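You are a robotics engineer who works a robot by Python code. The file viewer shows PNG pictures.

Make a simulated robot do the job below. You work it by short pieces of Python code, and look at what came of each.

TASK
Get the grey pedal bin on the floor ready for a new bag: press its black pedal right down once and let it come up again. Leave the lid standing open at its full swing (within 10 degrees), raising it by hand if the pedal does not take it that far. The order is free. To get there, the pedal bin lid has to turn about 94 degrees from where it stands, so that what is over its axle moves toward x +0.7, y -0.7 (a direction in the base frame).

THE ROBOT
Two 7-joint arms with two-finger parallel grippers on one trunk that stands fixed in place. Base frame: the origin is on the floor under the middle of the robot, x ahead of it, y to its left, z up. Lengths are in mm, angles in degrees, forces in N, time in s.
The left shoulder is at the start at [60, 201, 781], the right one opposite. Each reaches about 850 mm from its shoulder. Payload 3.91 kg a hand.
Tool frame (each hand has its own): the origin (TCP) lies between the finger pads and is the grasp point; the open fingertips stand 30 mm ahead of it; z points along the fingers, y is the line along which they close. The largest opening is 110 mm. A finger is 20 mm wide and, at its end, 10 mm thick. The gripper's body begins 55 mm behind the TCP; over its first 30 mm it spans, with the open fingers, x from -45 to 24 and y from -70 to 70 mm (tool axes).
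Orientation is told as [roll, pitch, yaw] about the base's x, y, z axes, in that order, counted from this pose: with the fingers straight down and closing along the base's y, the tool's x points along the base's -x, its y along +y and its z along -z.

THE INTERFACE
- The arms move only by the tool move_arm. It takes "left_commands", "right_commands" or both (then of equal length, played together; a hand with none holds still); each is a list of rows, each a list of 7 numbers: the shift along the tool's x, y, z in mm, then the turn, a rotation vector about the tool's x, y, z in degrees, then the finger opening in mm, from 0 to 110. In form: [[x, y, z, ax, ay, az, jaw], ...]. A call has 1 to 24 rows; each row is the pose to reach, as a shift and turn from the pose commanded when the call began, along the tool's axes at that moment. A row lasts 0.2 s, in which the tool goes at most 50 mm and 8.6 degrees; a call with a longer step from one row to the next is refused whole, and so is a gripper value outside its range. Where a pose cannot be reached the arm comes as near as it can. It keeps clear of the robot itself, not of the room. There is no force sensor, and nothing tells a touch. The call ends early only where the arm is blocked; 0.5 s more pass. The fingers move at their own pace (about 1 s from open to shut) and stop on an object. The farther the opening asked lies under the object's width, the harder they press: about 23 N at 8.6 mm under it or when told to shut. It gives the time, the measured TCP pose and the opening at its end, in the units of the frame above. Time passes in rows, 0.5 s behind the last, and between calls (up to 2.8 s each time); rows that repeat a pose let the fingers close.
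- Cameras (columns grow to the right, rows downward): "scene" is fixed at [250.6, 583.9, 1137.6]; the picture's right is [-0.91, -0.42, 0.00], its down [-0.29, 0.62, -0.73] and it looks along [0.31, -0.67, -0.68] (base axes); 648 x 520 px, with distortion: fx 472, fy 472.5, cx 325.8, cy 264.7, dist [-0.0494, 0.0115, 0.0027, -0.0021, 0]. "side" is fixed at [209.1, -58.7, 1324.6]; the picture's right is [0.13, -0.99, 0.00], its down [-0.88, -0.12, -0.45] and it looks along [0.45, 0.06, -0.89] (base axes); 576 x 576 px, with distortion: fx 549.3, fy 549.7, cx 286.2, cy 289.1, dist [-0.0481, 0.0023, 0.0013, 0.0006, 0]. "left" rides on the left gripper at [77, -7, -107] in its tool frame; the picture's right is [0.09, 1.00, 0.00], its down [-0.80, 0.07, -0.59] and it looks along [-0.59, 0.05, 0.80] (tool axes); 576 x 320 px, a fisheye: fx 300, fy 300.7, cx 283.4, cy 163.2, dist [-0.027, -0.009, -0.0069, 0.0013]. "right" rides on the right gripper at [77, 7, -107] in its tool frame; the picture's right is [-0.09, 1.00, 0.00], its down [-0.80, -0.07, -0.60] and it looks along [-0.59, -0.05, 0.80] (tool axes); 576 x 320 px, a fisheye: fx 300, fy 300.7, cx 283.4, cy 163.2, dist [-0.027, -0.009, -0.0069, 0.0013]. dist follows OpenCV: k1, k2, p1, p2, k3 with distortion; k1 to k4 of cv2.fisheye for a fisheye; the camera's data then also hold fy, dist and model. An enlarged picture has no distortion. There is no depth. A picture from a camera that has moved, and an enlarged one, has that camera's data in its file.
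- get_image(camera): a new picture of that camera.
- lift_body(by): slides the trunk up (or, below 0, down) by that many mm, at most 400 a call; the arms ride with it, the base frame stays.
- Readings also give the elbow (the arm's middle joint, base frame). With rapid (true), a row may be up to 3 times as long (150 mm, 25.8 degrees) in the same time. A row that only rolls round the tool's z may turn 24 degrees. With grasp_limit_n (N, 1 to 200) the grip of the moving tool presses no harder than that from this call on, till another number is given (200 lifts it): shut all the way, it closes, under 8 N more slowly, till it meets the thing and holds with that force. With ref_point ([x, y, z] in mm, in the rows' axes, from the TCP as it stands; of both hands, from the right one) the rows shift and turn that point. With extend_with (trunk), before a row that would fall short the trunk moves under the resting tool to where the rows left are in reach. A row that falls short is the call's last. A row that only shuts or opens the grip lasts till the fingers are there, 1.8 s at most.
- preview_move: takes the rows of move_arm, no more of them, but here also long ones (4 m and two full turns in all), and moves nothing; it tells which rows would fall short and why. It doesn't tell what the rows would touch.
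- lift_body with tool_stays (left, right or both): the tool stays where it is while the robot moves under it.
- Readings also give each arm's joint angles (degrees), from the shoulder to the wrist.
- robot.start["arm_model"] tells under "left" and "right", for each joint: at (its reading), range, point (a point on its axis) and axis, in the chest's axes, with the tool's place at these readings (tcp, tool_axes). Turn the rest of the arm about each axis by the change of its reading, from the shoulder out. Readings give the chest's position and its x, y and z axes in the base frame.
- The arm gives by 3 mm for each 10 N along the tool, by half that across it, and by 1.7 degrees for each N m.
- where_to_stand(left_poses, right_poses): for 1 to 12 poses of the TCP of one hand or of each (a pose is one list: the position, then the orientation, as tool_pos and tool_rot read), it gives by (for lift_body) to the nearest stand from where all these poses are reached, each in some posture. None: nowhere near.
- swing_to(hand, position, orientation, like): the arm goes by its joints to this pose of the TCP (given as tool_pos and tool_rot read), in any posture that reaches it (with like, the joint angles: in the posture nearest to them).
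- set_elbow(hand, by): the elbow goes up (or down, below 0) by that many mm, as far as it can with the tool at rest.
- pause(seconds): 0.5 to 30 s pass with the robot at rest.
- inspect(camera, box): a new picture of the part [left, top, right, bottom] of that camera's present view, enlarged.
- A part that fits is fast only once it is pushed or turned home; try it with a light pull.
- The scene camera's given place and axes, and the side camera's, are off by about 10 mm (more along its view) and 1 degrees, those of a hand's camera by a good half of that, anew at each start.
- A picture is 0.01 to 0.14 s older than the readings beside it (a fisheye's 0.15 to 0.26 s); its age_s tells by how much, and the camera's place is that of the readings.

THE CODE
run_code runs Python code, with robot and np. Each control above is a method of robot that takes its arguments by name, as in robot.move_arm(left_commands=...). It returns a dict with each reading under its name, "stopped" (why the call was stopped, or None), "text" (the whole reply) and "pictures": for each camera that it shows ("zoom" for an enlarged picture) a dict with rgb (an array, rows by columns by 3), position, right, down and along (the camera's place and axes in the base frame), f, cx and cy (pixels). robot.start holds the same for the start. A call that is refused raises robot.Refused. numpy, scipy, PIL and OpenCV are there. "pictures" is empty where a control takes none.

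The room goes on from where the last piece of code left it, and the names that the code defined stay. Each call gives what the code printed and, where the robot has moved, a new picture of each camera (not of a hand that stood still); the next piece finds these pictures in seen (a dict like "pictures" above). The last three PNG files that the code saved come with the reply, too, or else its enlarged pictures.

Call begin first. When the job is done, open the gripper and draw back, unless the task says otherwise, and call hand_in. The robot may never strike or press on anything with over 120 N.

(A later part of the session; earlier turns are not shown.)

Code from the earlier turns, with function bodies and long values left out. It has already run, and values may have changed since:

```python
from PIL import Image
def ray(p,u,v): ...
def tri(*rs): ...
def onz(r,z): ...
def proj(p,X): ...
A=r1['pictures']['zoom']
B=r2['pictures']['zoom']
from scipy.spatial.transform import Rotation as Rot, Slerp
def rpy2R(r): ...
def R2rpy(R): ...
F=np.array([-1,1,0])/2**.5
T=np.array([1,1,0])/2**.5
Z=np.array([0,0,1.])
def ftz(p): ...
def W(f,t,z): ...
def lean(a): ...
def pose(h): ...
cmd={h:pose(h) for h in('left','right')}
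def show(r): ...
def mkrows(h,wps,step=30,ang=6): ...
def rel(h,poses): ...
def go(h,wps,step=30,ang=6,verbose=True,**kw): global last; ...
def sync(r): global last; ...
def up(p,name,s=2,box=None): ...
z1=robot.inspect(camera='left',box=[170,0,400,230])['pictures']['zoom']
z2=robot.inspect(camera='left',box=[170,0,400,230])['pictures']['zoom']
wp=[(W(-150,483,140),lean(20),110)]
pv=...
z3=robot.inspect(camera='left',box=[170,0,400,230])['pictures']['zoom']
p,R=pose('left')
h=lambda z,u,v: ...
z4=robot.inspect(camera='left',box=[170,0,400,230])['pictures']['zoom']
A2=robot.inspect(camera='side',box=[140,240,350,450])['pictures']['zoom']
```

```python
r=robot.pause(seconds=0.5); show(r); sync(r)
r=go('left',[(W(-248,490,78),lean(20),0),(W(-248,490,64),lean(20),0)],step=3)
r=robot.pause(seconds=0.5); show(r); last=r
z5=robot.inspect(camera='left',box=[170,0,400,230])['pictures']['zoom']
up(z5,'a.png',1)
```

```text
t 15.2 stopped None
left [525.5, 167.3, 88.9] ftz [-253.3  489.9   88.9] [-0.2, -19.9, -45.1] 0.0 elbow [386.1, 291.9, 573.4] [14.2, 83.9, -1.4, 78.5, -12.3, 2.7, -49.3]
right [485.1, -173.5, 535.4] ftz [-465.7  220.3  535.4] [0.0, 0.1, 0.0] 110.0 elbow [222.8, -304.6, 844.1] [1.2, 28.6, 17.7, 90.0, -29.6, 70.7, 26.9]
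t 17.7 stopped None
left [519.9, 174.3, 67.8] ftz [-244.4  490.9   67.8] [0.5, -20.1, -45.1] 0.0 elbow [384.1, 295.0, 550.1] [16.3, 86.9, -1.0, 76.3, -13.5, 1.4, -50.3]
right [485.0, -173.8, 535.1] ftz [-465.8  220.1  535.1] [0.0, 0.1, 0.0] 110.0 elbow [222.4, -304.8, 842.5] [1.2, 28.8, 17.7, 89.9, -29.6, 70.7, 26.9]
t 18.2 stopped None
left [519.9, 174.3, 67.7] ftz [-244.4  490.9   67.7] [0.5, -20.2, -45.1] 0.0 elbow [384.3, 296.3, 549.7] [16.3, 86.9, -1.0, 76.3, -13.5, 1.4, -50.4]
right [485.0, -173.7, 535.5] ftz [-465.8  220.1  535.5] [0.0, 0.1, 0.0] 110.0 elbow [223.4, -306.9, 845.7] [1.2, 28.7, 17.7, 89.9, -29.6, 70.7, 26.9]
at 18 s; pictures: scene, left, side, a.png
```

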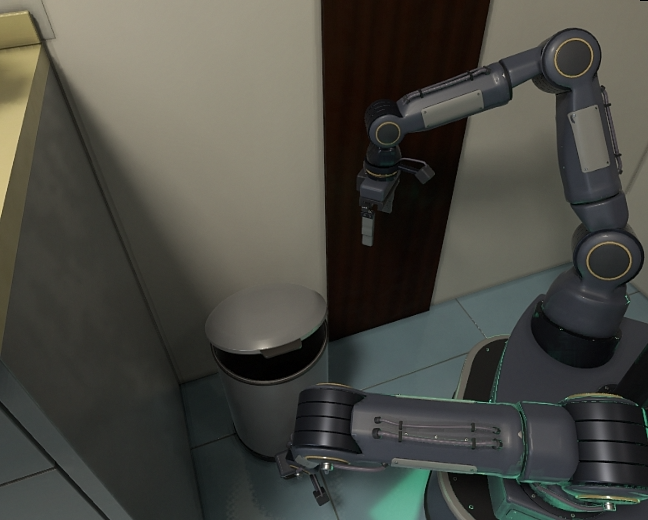

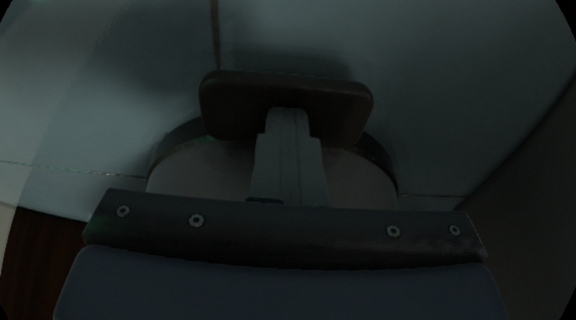

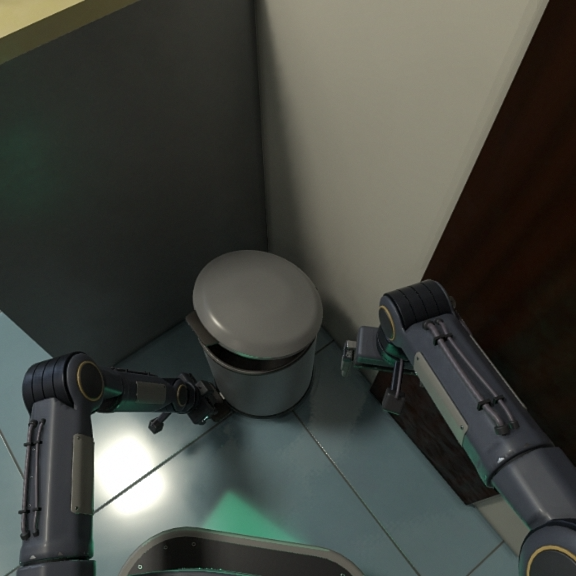

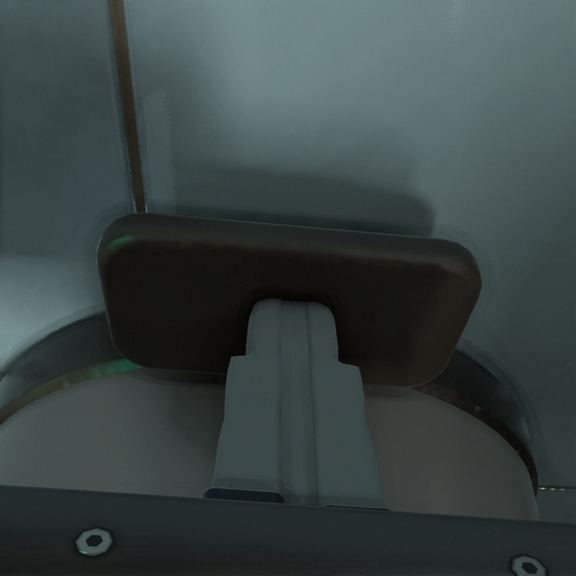

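```python
log=[]
def press(zc,fc=-249):
    global last
    go('left',[(W(fc,490,zc),lean(20),0)],step=2,verbose=False)
    r=robot.pause(seconds=0.5); last=r
    m=ftz(r['left_tool_pos']); print('cmd',zc,'meas',m,'lag',round(m[2]-zc,1),r['left_tool_rot'],r['chest position'])
    im=robot.get_image(camera='scene')['pictures']['scene']; log.append((zc,m,im)); return m
for zc in (59,54):
    m=press(zc)
    if m[2]-zc>9: break
def strip(n,name='a.png'):
    ims=[l[2]['rgb'][170:490,170:370] for l in log[-n:]]
    im=Image.fromarray(np.hstack(ims)); im.resize((im.width*2,im.height*2),Image.BICUBIC).save(name)
strip(2)
```

```text
cmd 59 meas [-245.4  491.    63.1] lag 4.1 [0.5, -19.9, -45.1] [0.5, -0.3, 567.6]
cmd 54 meas [-245.7  490.1   57.2] lag 3.2 [0.3, -19.9, -45.1] [0.5, -0.3, 567.6]
at 21 s; pictures: scene, left, side, a.png
```

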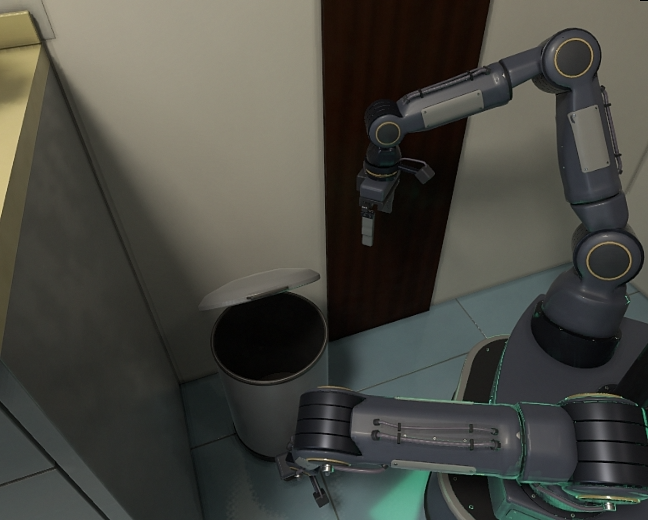

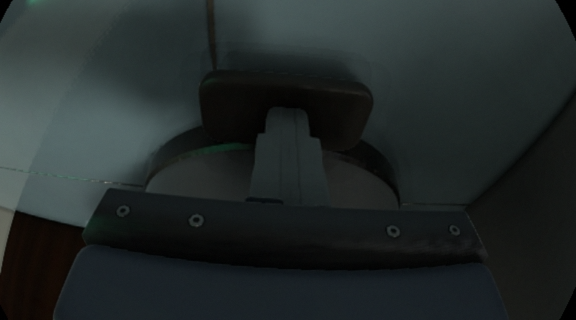

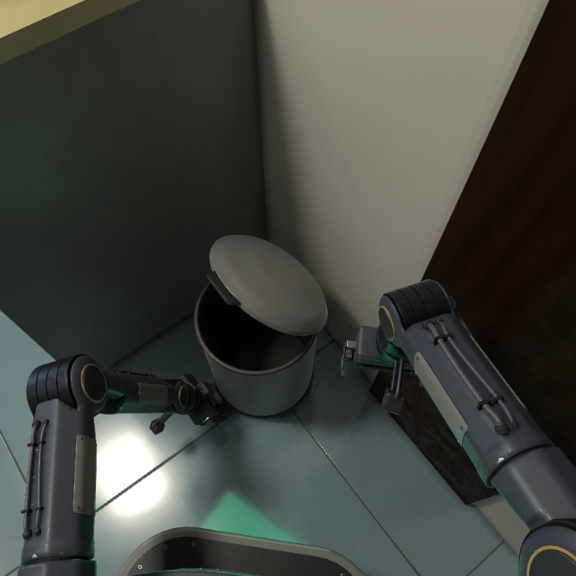

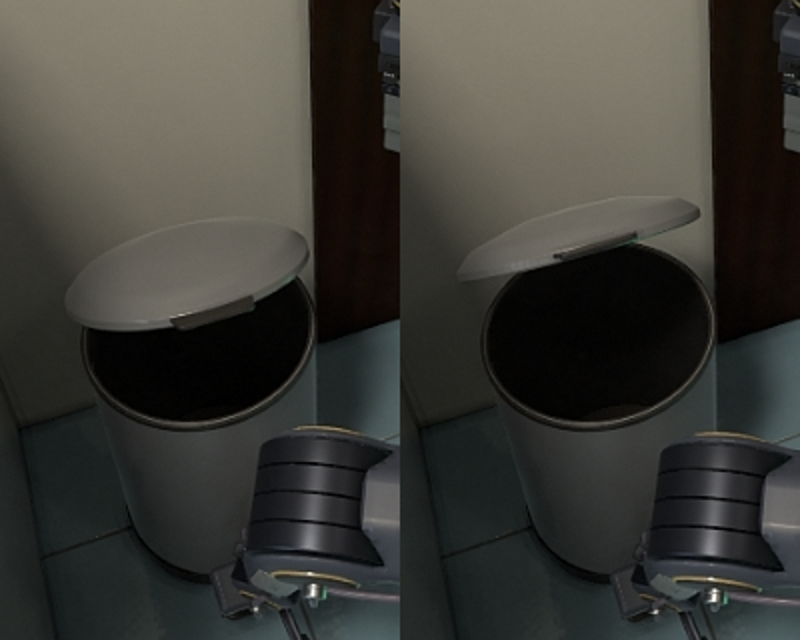

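```python
n=0
for zc in (50,46,42):
    m=press(zc,-251); n+=1
    if m[2]-zc>6.5: break
strip(n)
```

```text
cmd 50 meas [-246.5  490.7   50. ] lag 0.0 [0.2, -19.6, -45.2] [0.6, -0.3, 567.6]
cmd 46 meas [-246.5  491.6   47.5] lag 1.5 [0.2, -19.7, -45.2] [0.6, -0.3, 567.6]
cmd 42 meas [-246.5  491.6   47.4] lag 5.4 [0.3, -19.7, -45.2] [0.3, -0.3, 567.7]
at 25 s; pictures: scene, left, side, a.png
```

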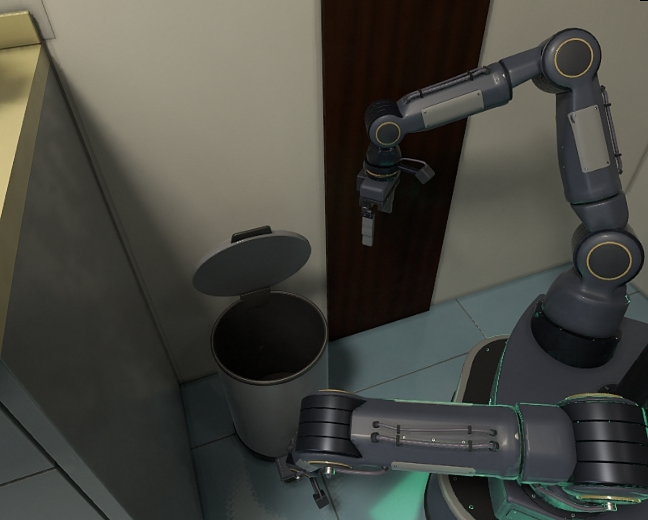

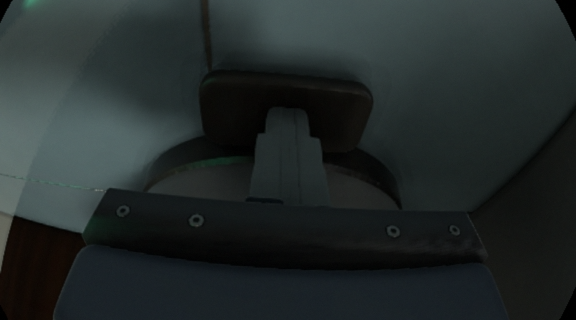

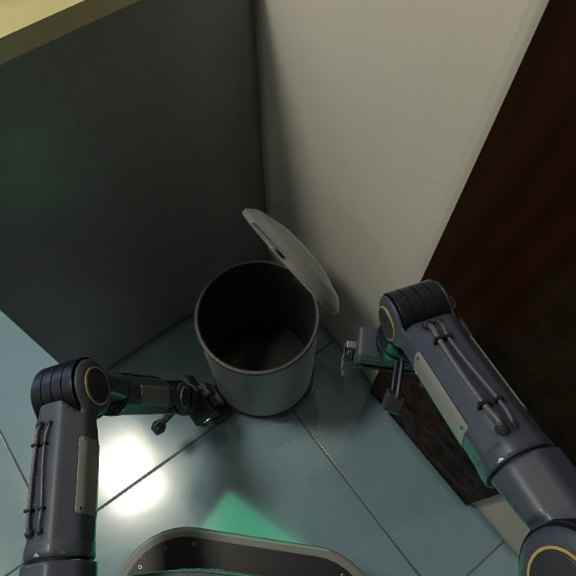

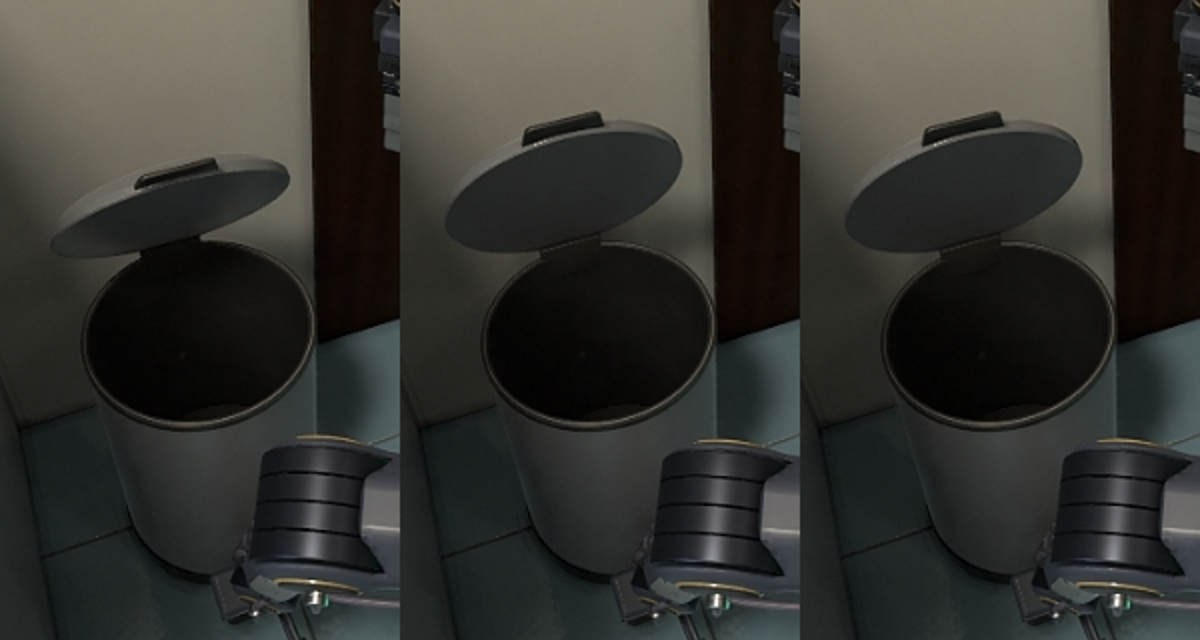

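```python
m=press(40,-251)
A3=robot.inspect(camera='side',box=[180,190,370,380])['pictures']['zoom']
B3=robot.inspect(camera='scene',box=[170,200,370,400])['pictures']['zoom']
up(A3,'a.png',2);up(B3,'b.png',2)
C3=robot.get_image(camera='right')['pictures']['right'];up(C3,'c.png',2)
```

```text
cmd 40 meas [-246.6  491.7   47.4] lag 7.4 [0.2, -19.6, -45.2] [0.2, -0.4, 567.7]
at 26 s; pictures: scene, side, a.png, b.png, c.png
```

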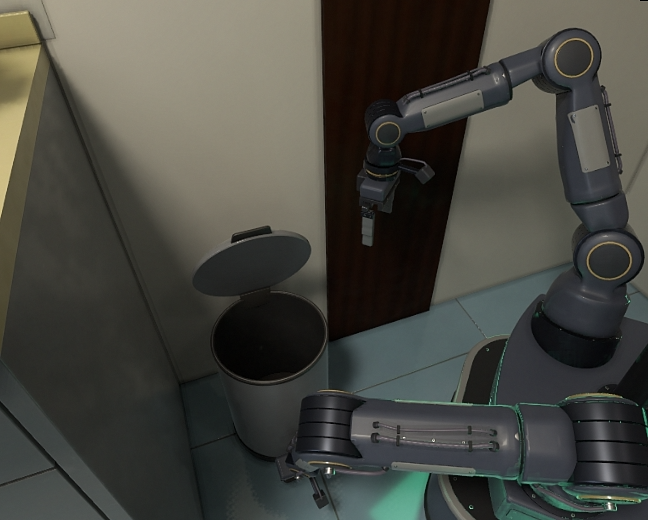

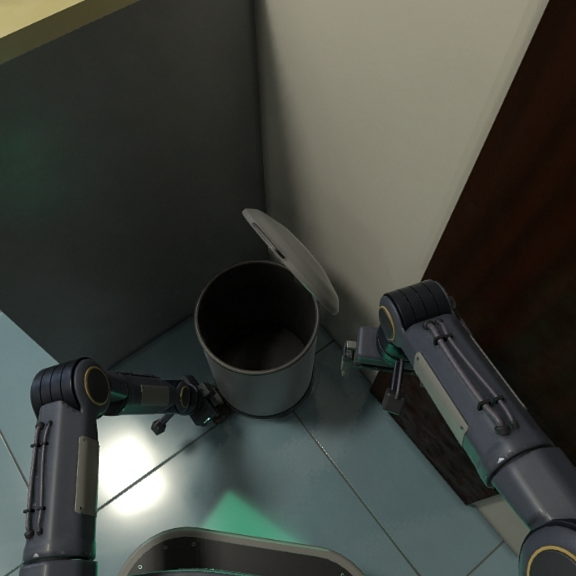

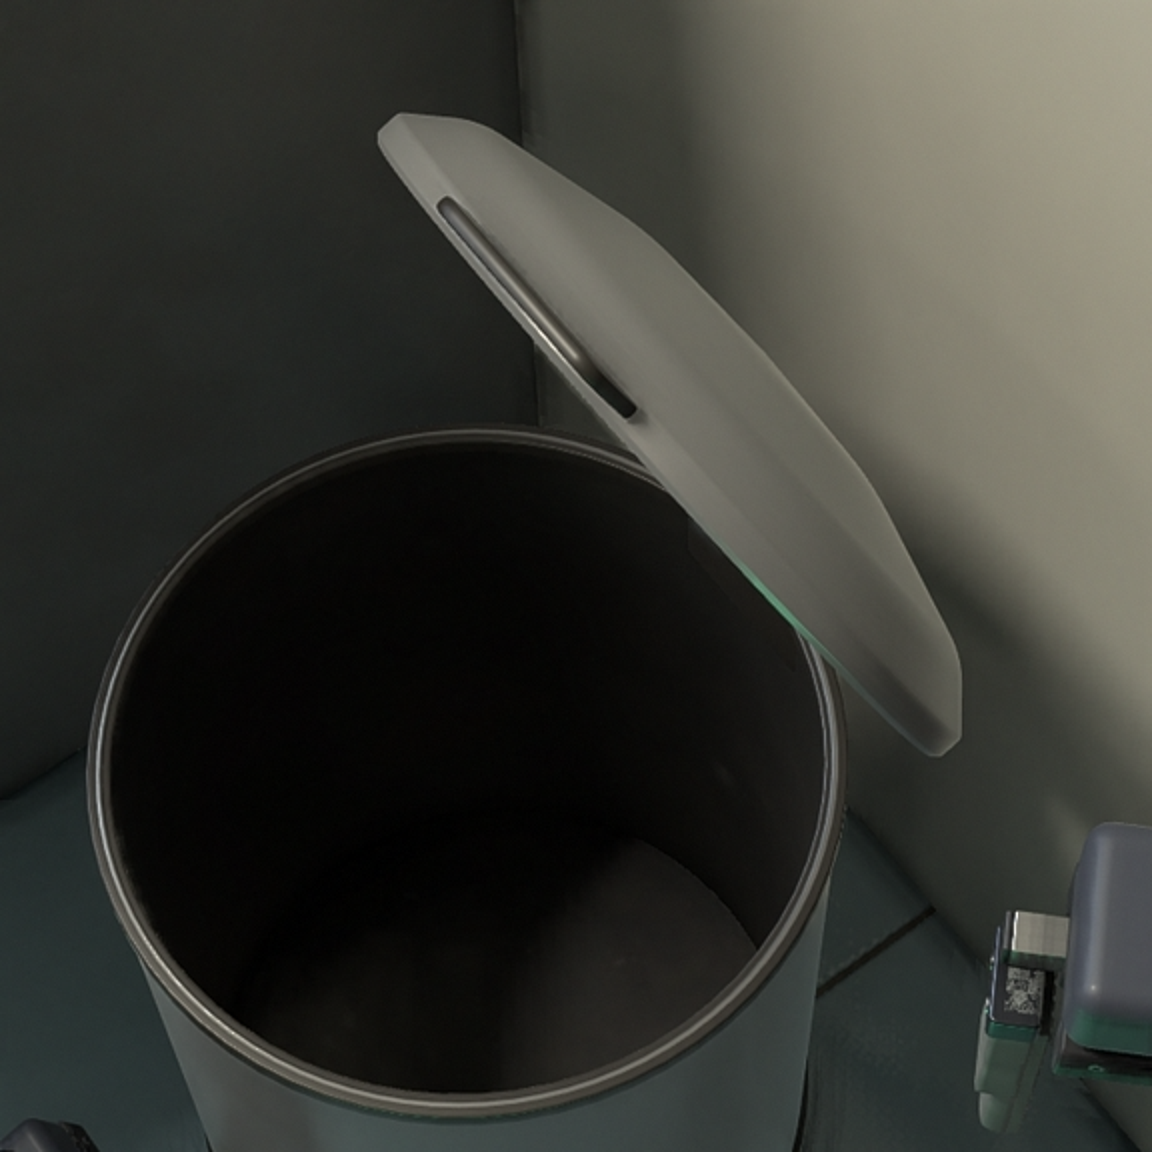

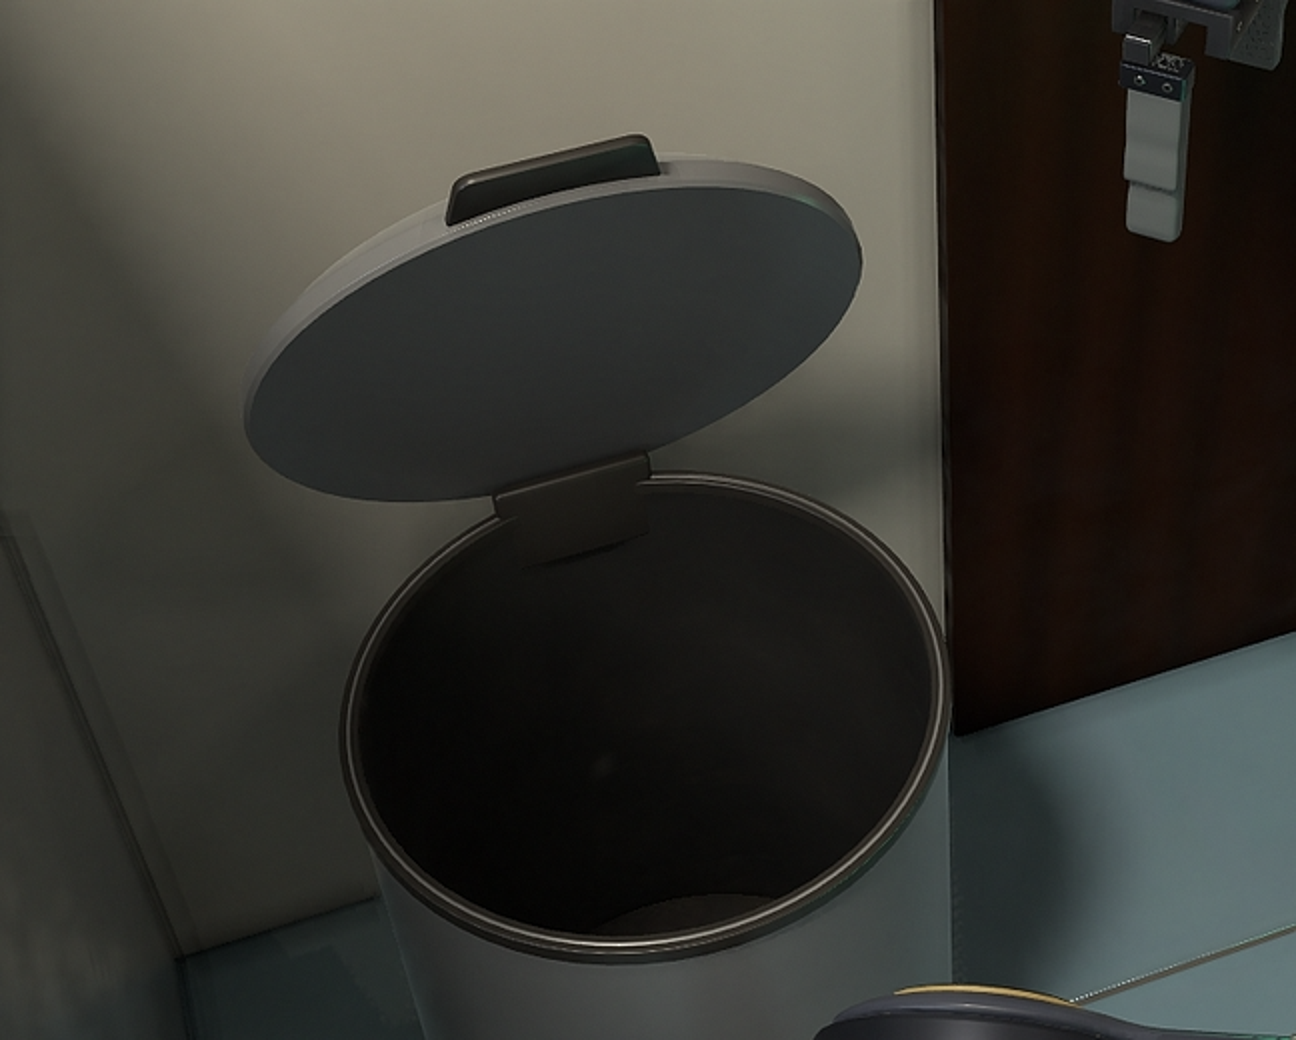

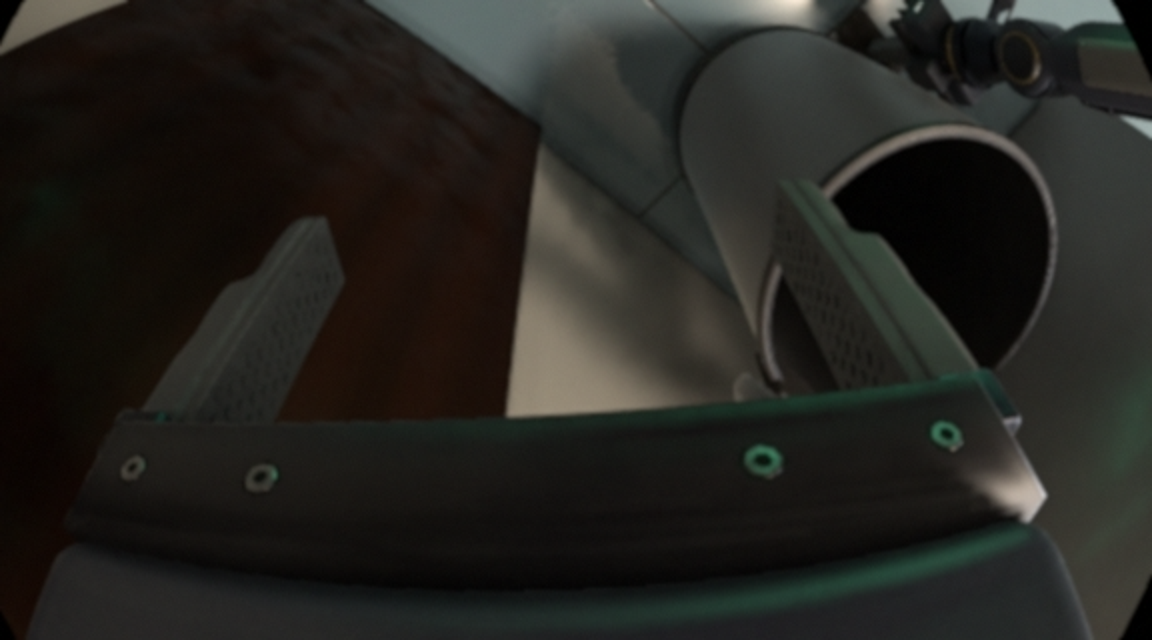

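```python
m=press(42,-250)
for a,b in [((446,199),(456,174)),((586,362),(646,132))]:
    X,e=tri(h(A3,*a),h(B3,*b)); q=ftz(X); print(q,e,np.degrees(np.arctan2(q[2]-358,q[0]+527)),np.hypot(q[2]-358,q[0]+527))
# right-hand pose: fingers point to +t, turned by b toward -f, pitched down by c
def rpose(b,c,roll=0):
    b=np.radians(b);c=np.radians(c)
    d=np.cos(b)*T-np.sin(b)*F
    z=np.cos(c)*d-np.sin(c)*Z
    y=np.cross(Z,d)
    x=np.cross(y,z)
    return np.stack([x,y,z],1)@Rot.from_euler('z',roll,degrees=True).as_matrix()
for b,c in [(40,35),(45,40),(45,50),(35,30)]:
    R=rpose(b,c); print(b,c,R2rpy(R),'x',ftz(R[:,0]*100))
    tips=[W(-400,440,540),W(-535,440,540)]
    wp=[(W(-380,260,560),cmd['right'][1],0)]+[(t-30*R[:,2],R,0) for t in tips]
    ps=mkrows('right',wp,step=60,ang=15)
    print(len(ps),robot.preview_move(right_commands=rel('right',ps))['text'])
```

```text
cmd 42 meas [-246.4  491.7   47.4] lag 5.4 [0.3, -19.8, -45.0] [0.5, -0.3, 567.6]
[-440.5  519.9  603.3] [0.0, 0.0] 70.56429705069705 260.07954057139705
[-436.6  454.3  608.3] [2.0, 2.0] 70.14380874773694 266.090339161241
40 35 [  0. -55.   5.] x [ 36.9 -43.9 -81.9]
9 every row is in reach
45 40 [  0. -50.   0.] x [ 45.5 -45.5 -76.6]
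9 every row is in reach
45 50 [  0. -40.   0.] x [ 54.2 -54.2 -64.3]
8 every row is in reach
35 30 [ -0. -60.  10.] x [ 28.7 -41.  -86.6]
10 every row is in reach
at 27 s; pictures: scene, side
```

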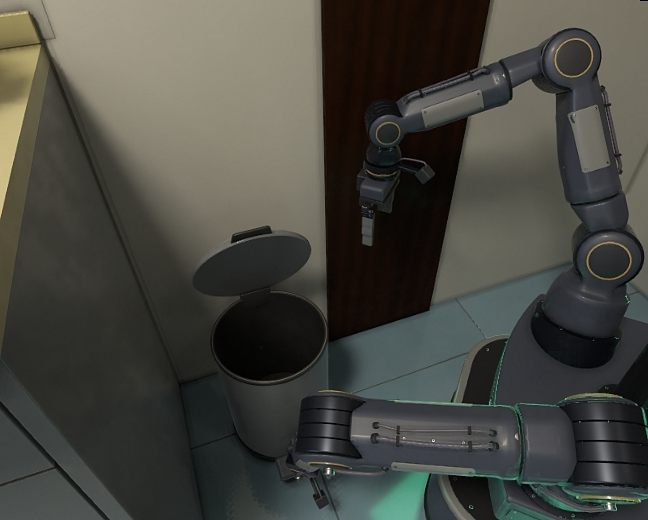

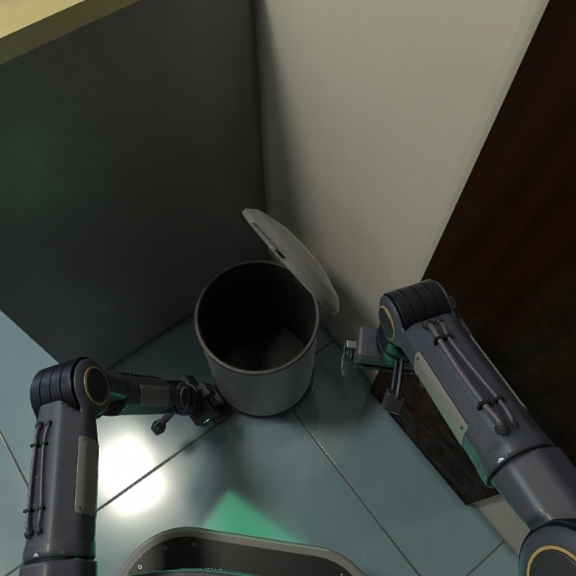

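```python
cmd['right']=pose('right')
RR=rpose(45,32)
tip2tcp=lambda t: t-30*RR[:,2]
wp=[(W(-430,240,545),cmd['right'][1],0),(W(-360,330,565),RR,0),(tip2tcp(W(-395,468,546)),RR,0)]
ps=mkrows('right',wp+[(tip2tcp(W(-540,468,560)),RR,0)],step=30,ang=7)
print(len(ps),robot.preview_move(right_commands=rel('right',ps[:24]))['text'])
r=go('right',wp[:2],step=25,ang=6)
```

```text
21 every row is in reach
t 30.2 stopped None
left [521.9, 173.4, 47.4] ftz [-246.4  491.7   47.4] [0.3, -19.8, -45.0] 0.0 elbow [381.8, 298.1, 531.5] [17.1, 90.4, -0.9, 72.2, -14.0, 2.2, -50.6]
right [489.8, -20.7, 564.1] ftz [-361.   331.7  564.1] [-0.3, -58.2, 0.1] 0.2 elbow [191.2, -217.5, 878.6] [-35.1, 28.0, 5.0, 119.1, -105.8, 47.0, 118.7]
at 30 s; pictures: scene, right, side
```

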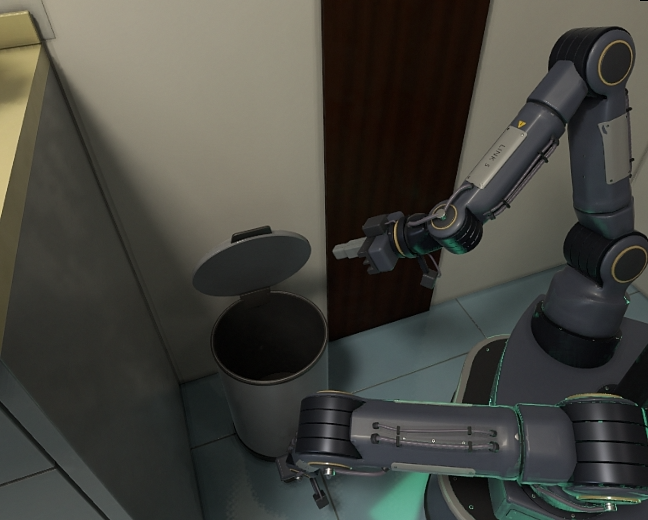

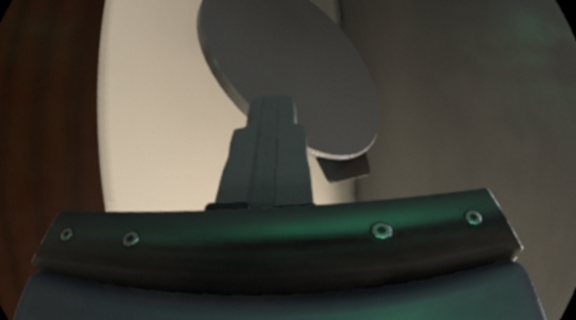

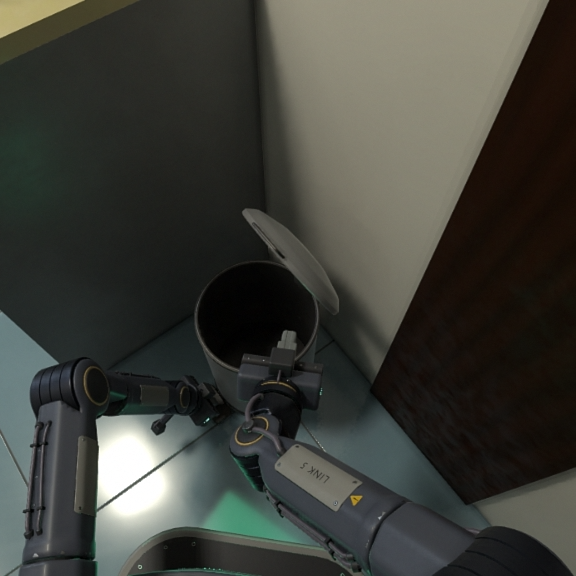

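```python
cmd['right']=pose('right')
r=go('right',[(tip2tcp(W(-395,468,546)),RR,0)],step=20,verbose=False)
r=go('right',[(tip2tcp(W(-430,468,545)),RR,0)],step=10,verbose=False)
r=go('right',[(tip2tcp(W(-460,468,550)),RR,0),(tip2tcp(W(-488,468,556)),RR,0)],step=4)
A4=robot.inspect(camera='side',box=[180,190,370,380])['pictures']['zoom']
B4=robot.inspect(camera='scene',box=[160,170,370,380])['pictures']['zoom']
up(A4,'a.png',2);up(B4,'b.png',2)
```

```text
t 37.1 stopped None
left [521.9, 173.4, 47.4] ftz [-246.4  491.7   47.4] [0.3, -19.9, -45.0] 0.0 elbow [381.8, 298.1, 531.5] [17.1, 90.4, -0.9, 72.2, -14.0, 2.2, -50.6]
right [649.2, -15.3, 571.8] ftz [-469.9  448.2  571.8] [0.3, -57.8, -0.1] 0.2 elbow [267.7, -194.1, 832.9] [-25.3, 42.9, 3.0, 87.8, -97.1, 34.8, 95.9]
at 37 s; pictures: scene, right, side, a.png, b.png
```

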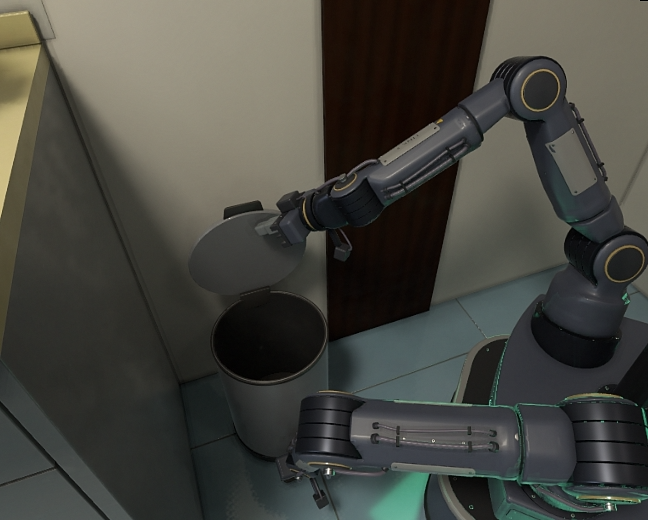

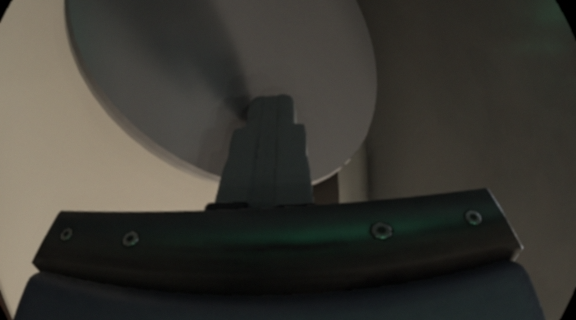

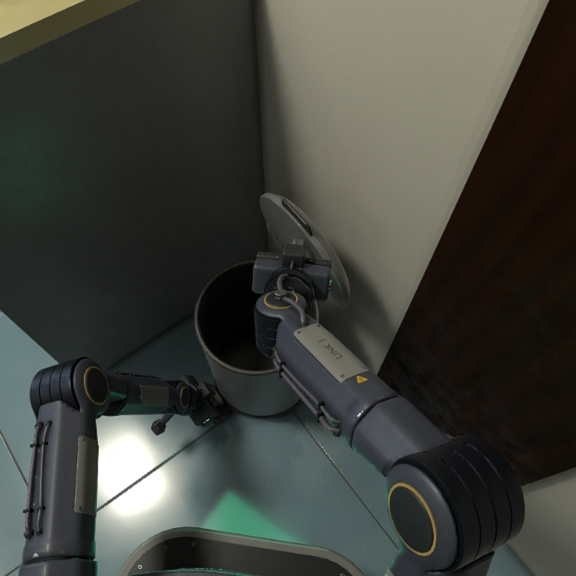

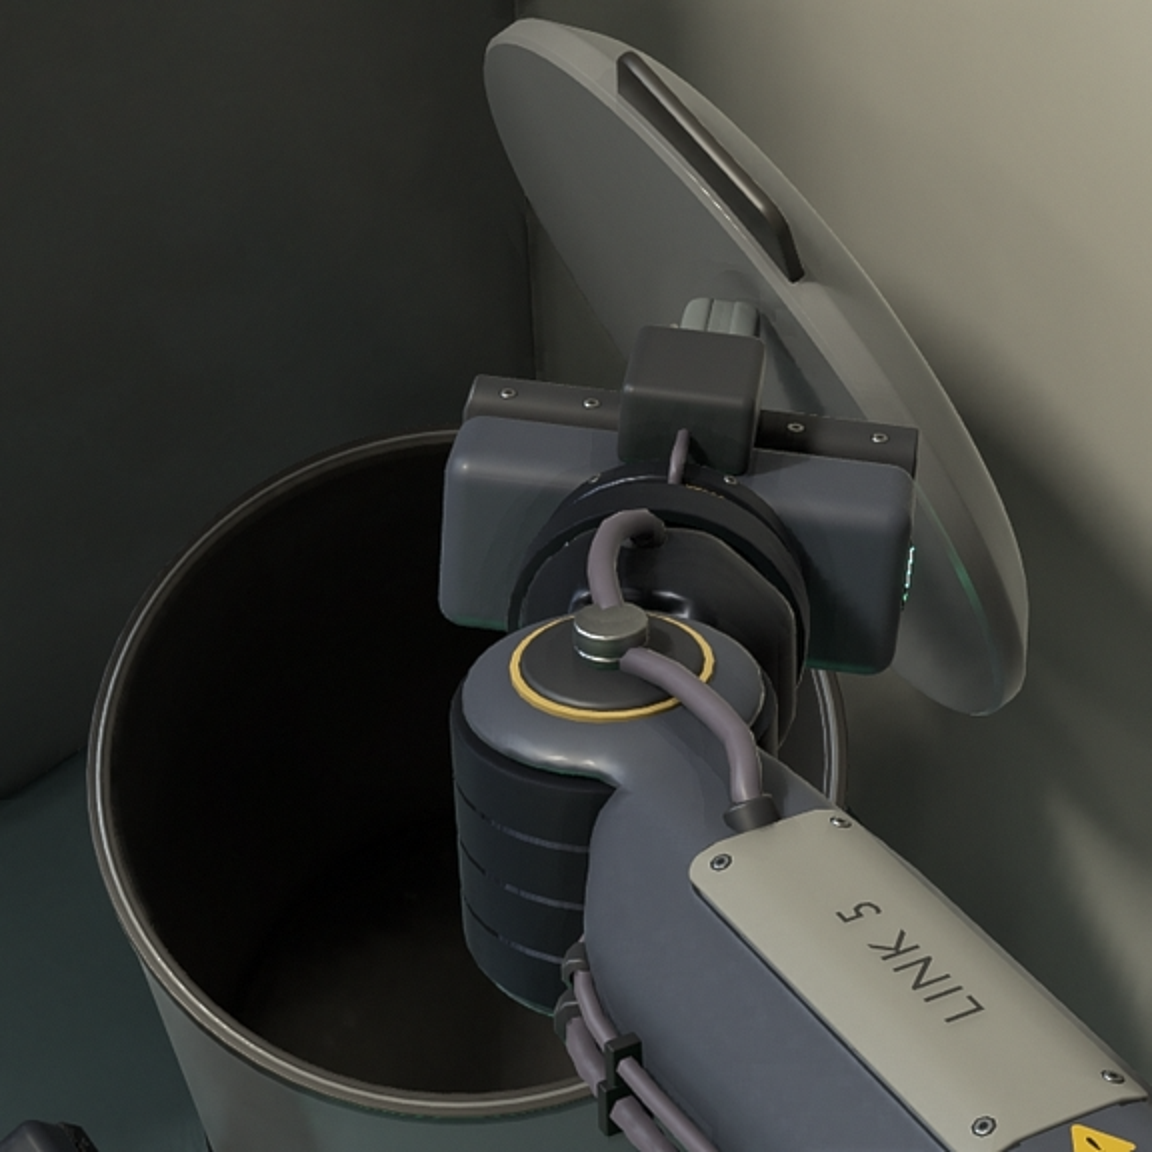

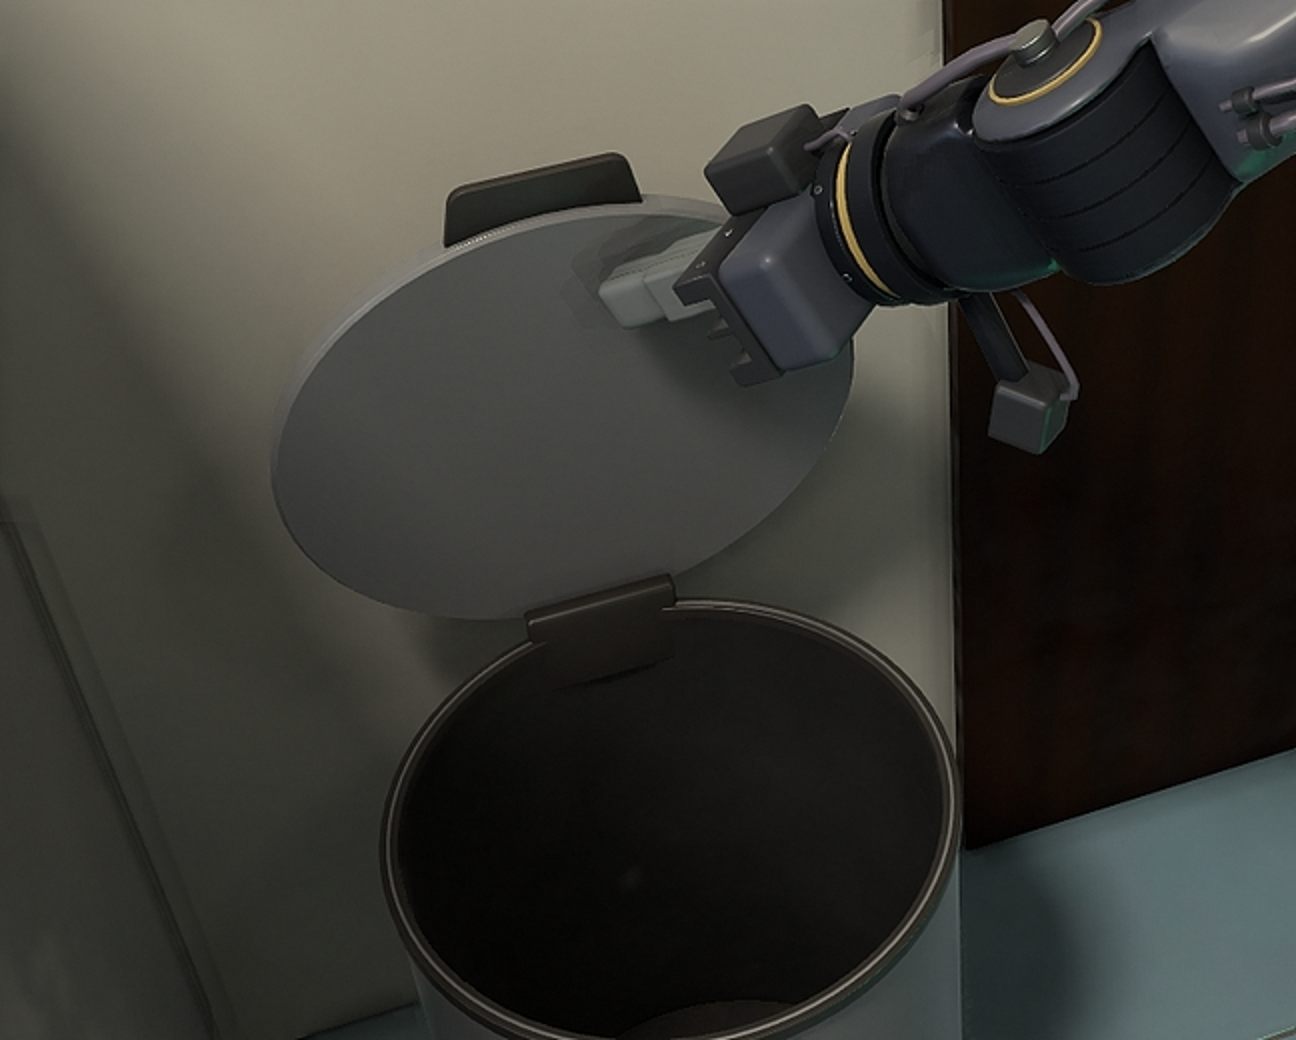

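```python
def lidang(Az,Bz,prs):
    for a,b in prs:
        X,e=tri(h(Az,*a),h(Bz,*b)); q=ftz(X); print(q,e,'angle',round(np.degrees(np.arctan2(q[2]-358,q[0]+527)),1),'r',round(np.hypot(q[2]-358,q[0]+527)))
lidang(A4,B4,[((627,54),(451,186)),((781,220),(622,151))])
r=go('right',[(tip2tcp(W(-510,468,557)),RR,0)],step=3)
r=robot.pause(seconds=1.5);last=r
A5=robot.inspect(camera='side',box=[190,170,380,360])['pictures']['zoom']
B5=robot.inspect(camera='scene',box=[160,170,370,380])['pictures']['zoom']
up(A5,'a.png',2);up(B5,'b.png',2)
```

```text
[-499.1  519.4  620. ] [1.2, 1.2] angle 83.9 r 263
[-498.1  453.9  621.2] [0.7, 0.7] angle 83.7 r 265
t 39.2 stopped None
left [522.0, 173.4, 47.4] ftz [-246.5  491.7   47.4] [0.3, -19.9, -45.0] 0.0 elbow [381.8, 298.1, 531.5] [17.1, 90.4, -0.9, 72.2, -14.0, 2.2, -50.6]
right [664.9, -28.7, 575.7] ftz [-490.4  449.9  575.7] [0.3, -57.8, -0.1] 0.2 elbow [273.5, -203.3, 831.8] [-23.2, 43.3, 2.8, 85.3, -95.5, 32.8, 92.3]
at 41 s; pictures: scene, right, side, a.png, b.png
```

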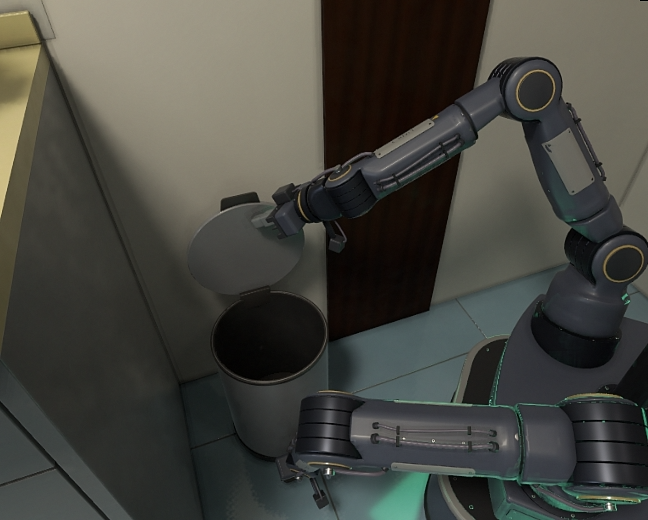

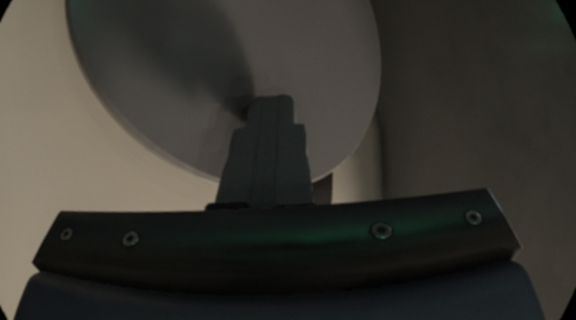

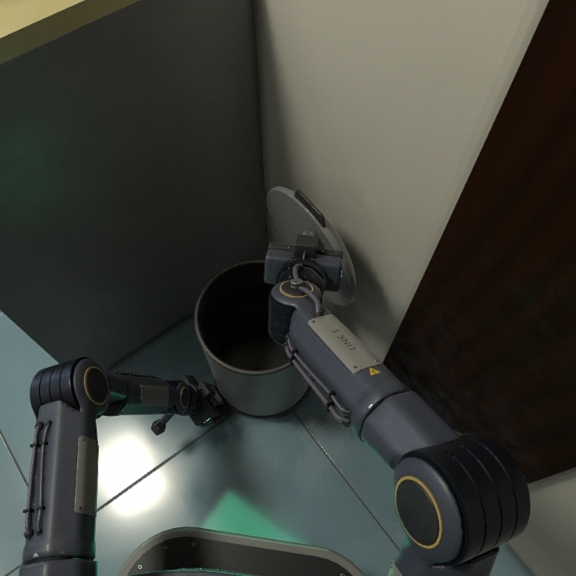

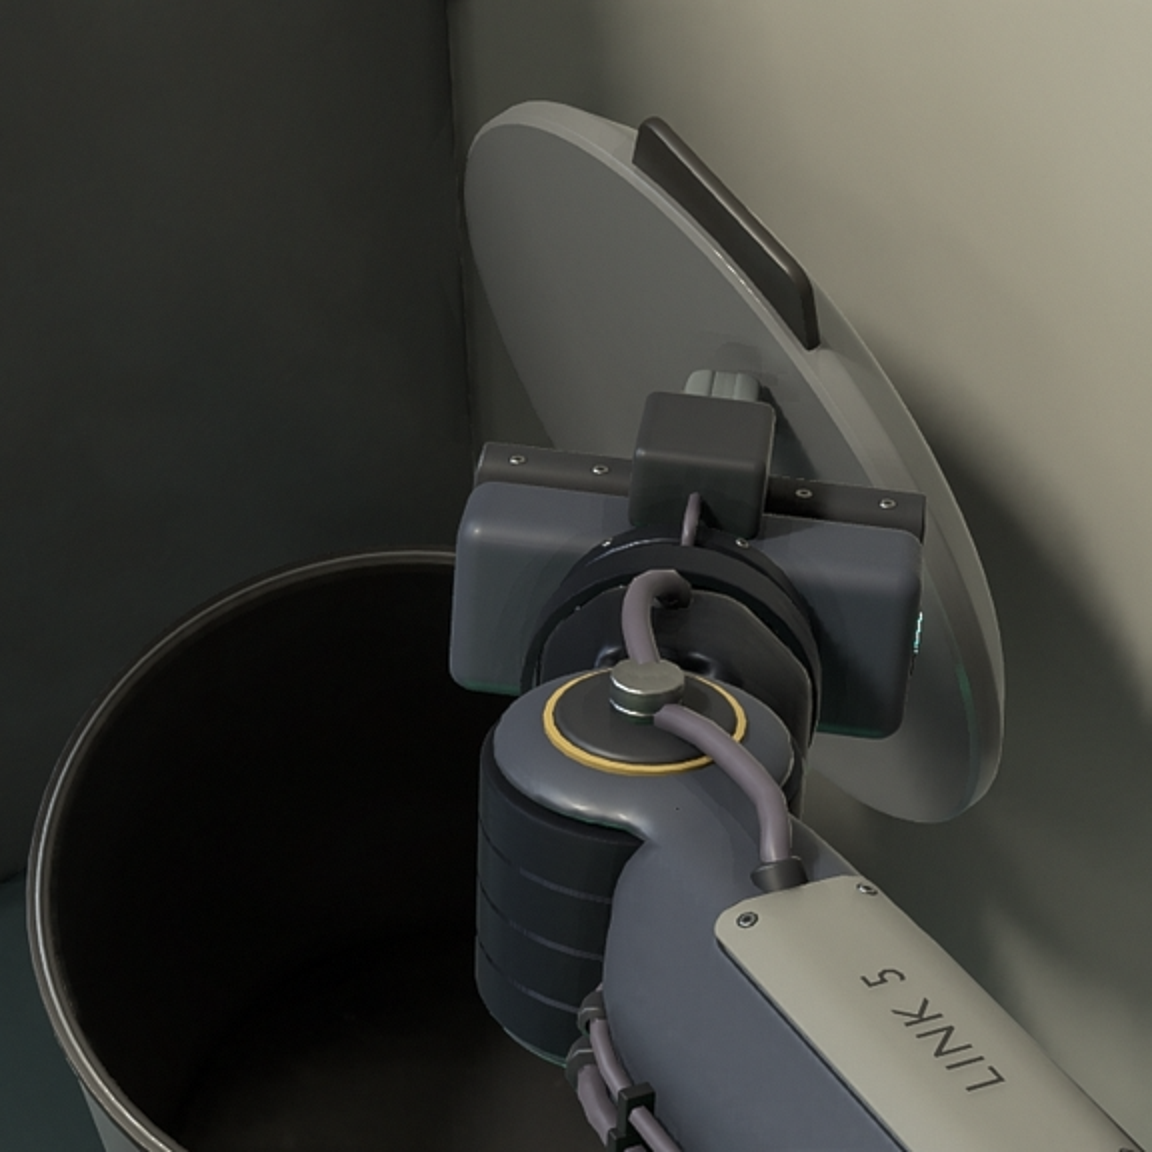

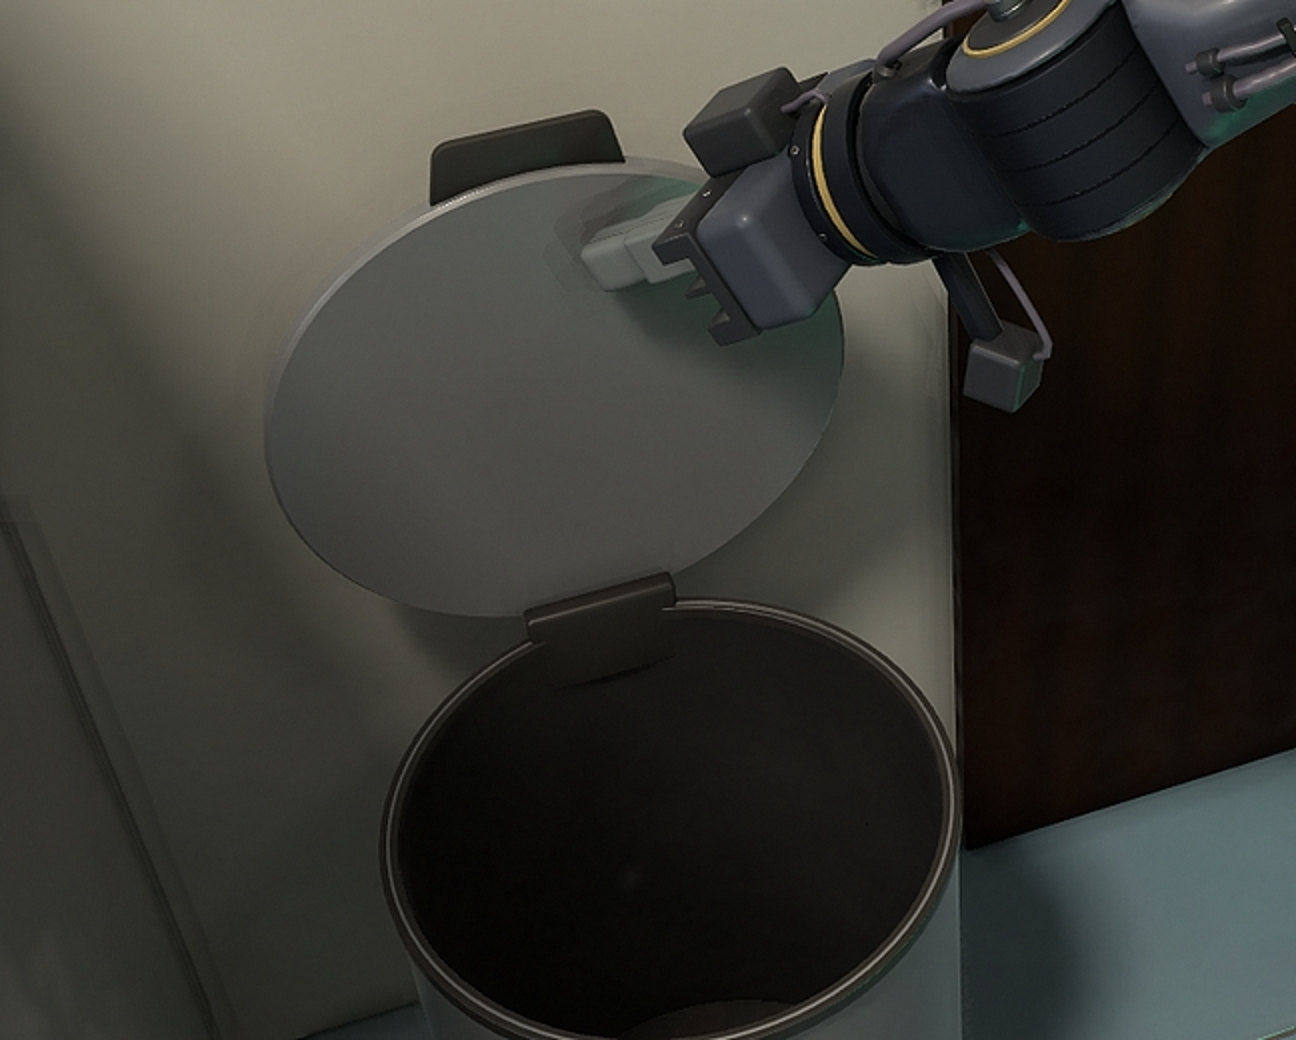

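```python
lidang(A5,B5,[((654,117),(434,144)),((804,272),(604,108))])
r=go('right',[(tip2tcp(W(-522,468,557)),RR,0)],step=2)
r=robot.pause(seconds=1.5);last=r
A6=robot.inspect(camera='side',box=[190,170,380,360])['pictures']['zoom']
B6=robot.inspect(camera='scene',box=[160,170,370,380])['pictures']['zoom']
up(A6,'a.png',2);up(B6,'b.png',2)
```

```text
[-528.7  520.3  620.1] [1.1, 1.1] angle 90.4 r 262
[-525.8  454.8  624.4] [0.5, 0.5] angle 89.8 r 266
t 42.4 stopped None
left [522.0, 173.4, 47.4] ftz [-246.5  491.7   47.4] [0.3, -19.9, -45.0] 0.0 elbow [381.8, 298.1, 531.5] [17.1, 90.4, -0.9, 72.2, -14.0, 2.2, -50.6]
right [673.5, -38.1, 573.2] ftz [-503.2  449.3  573.2] [0.3, -57.8, 0.0] 0.2 elbow [275.5, -203.7, 830.2] [-22.1, 43.5, 2.6, 84.4, -95.3, 31.6, 91.2]
at 44 s; pictures: scene, right, side, a.png, b.png
```

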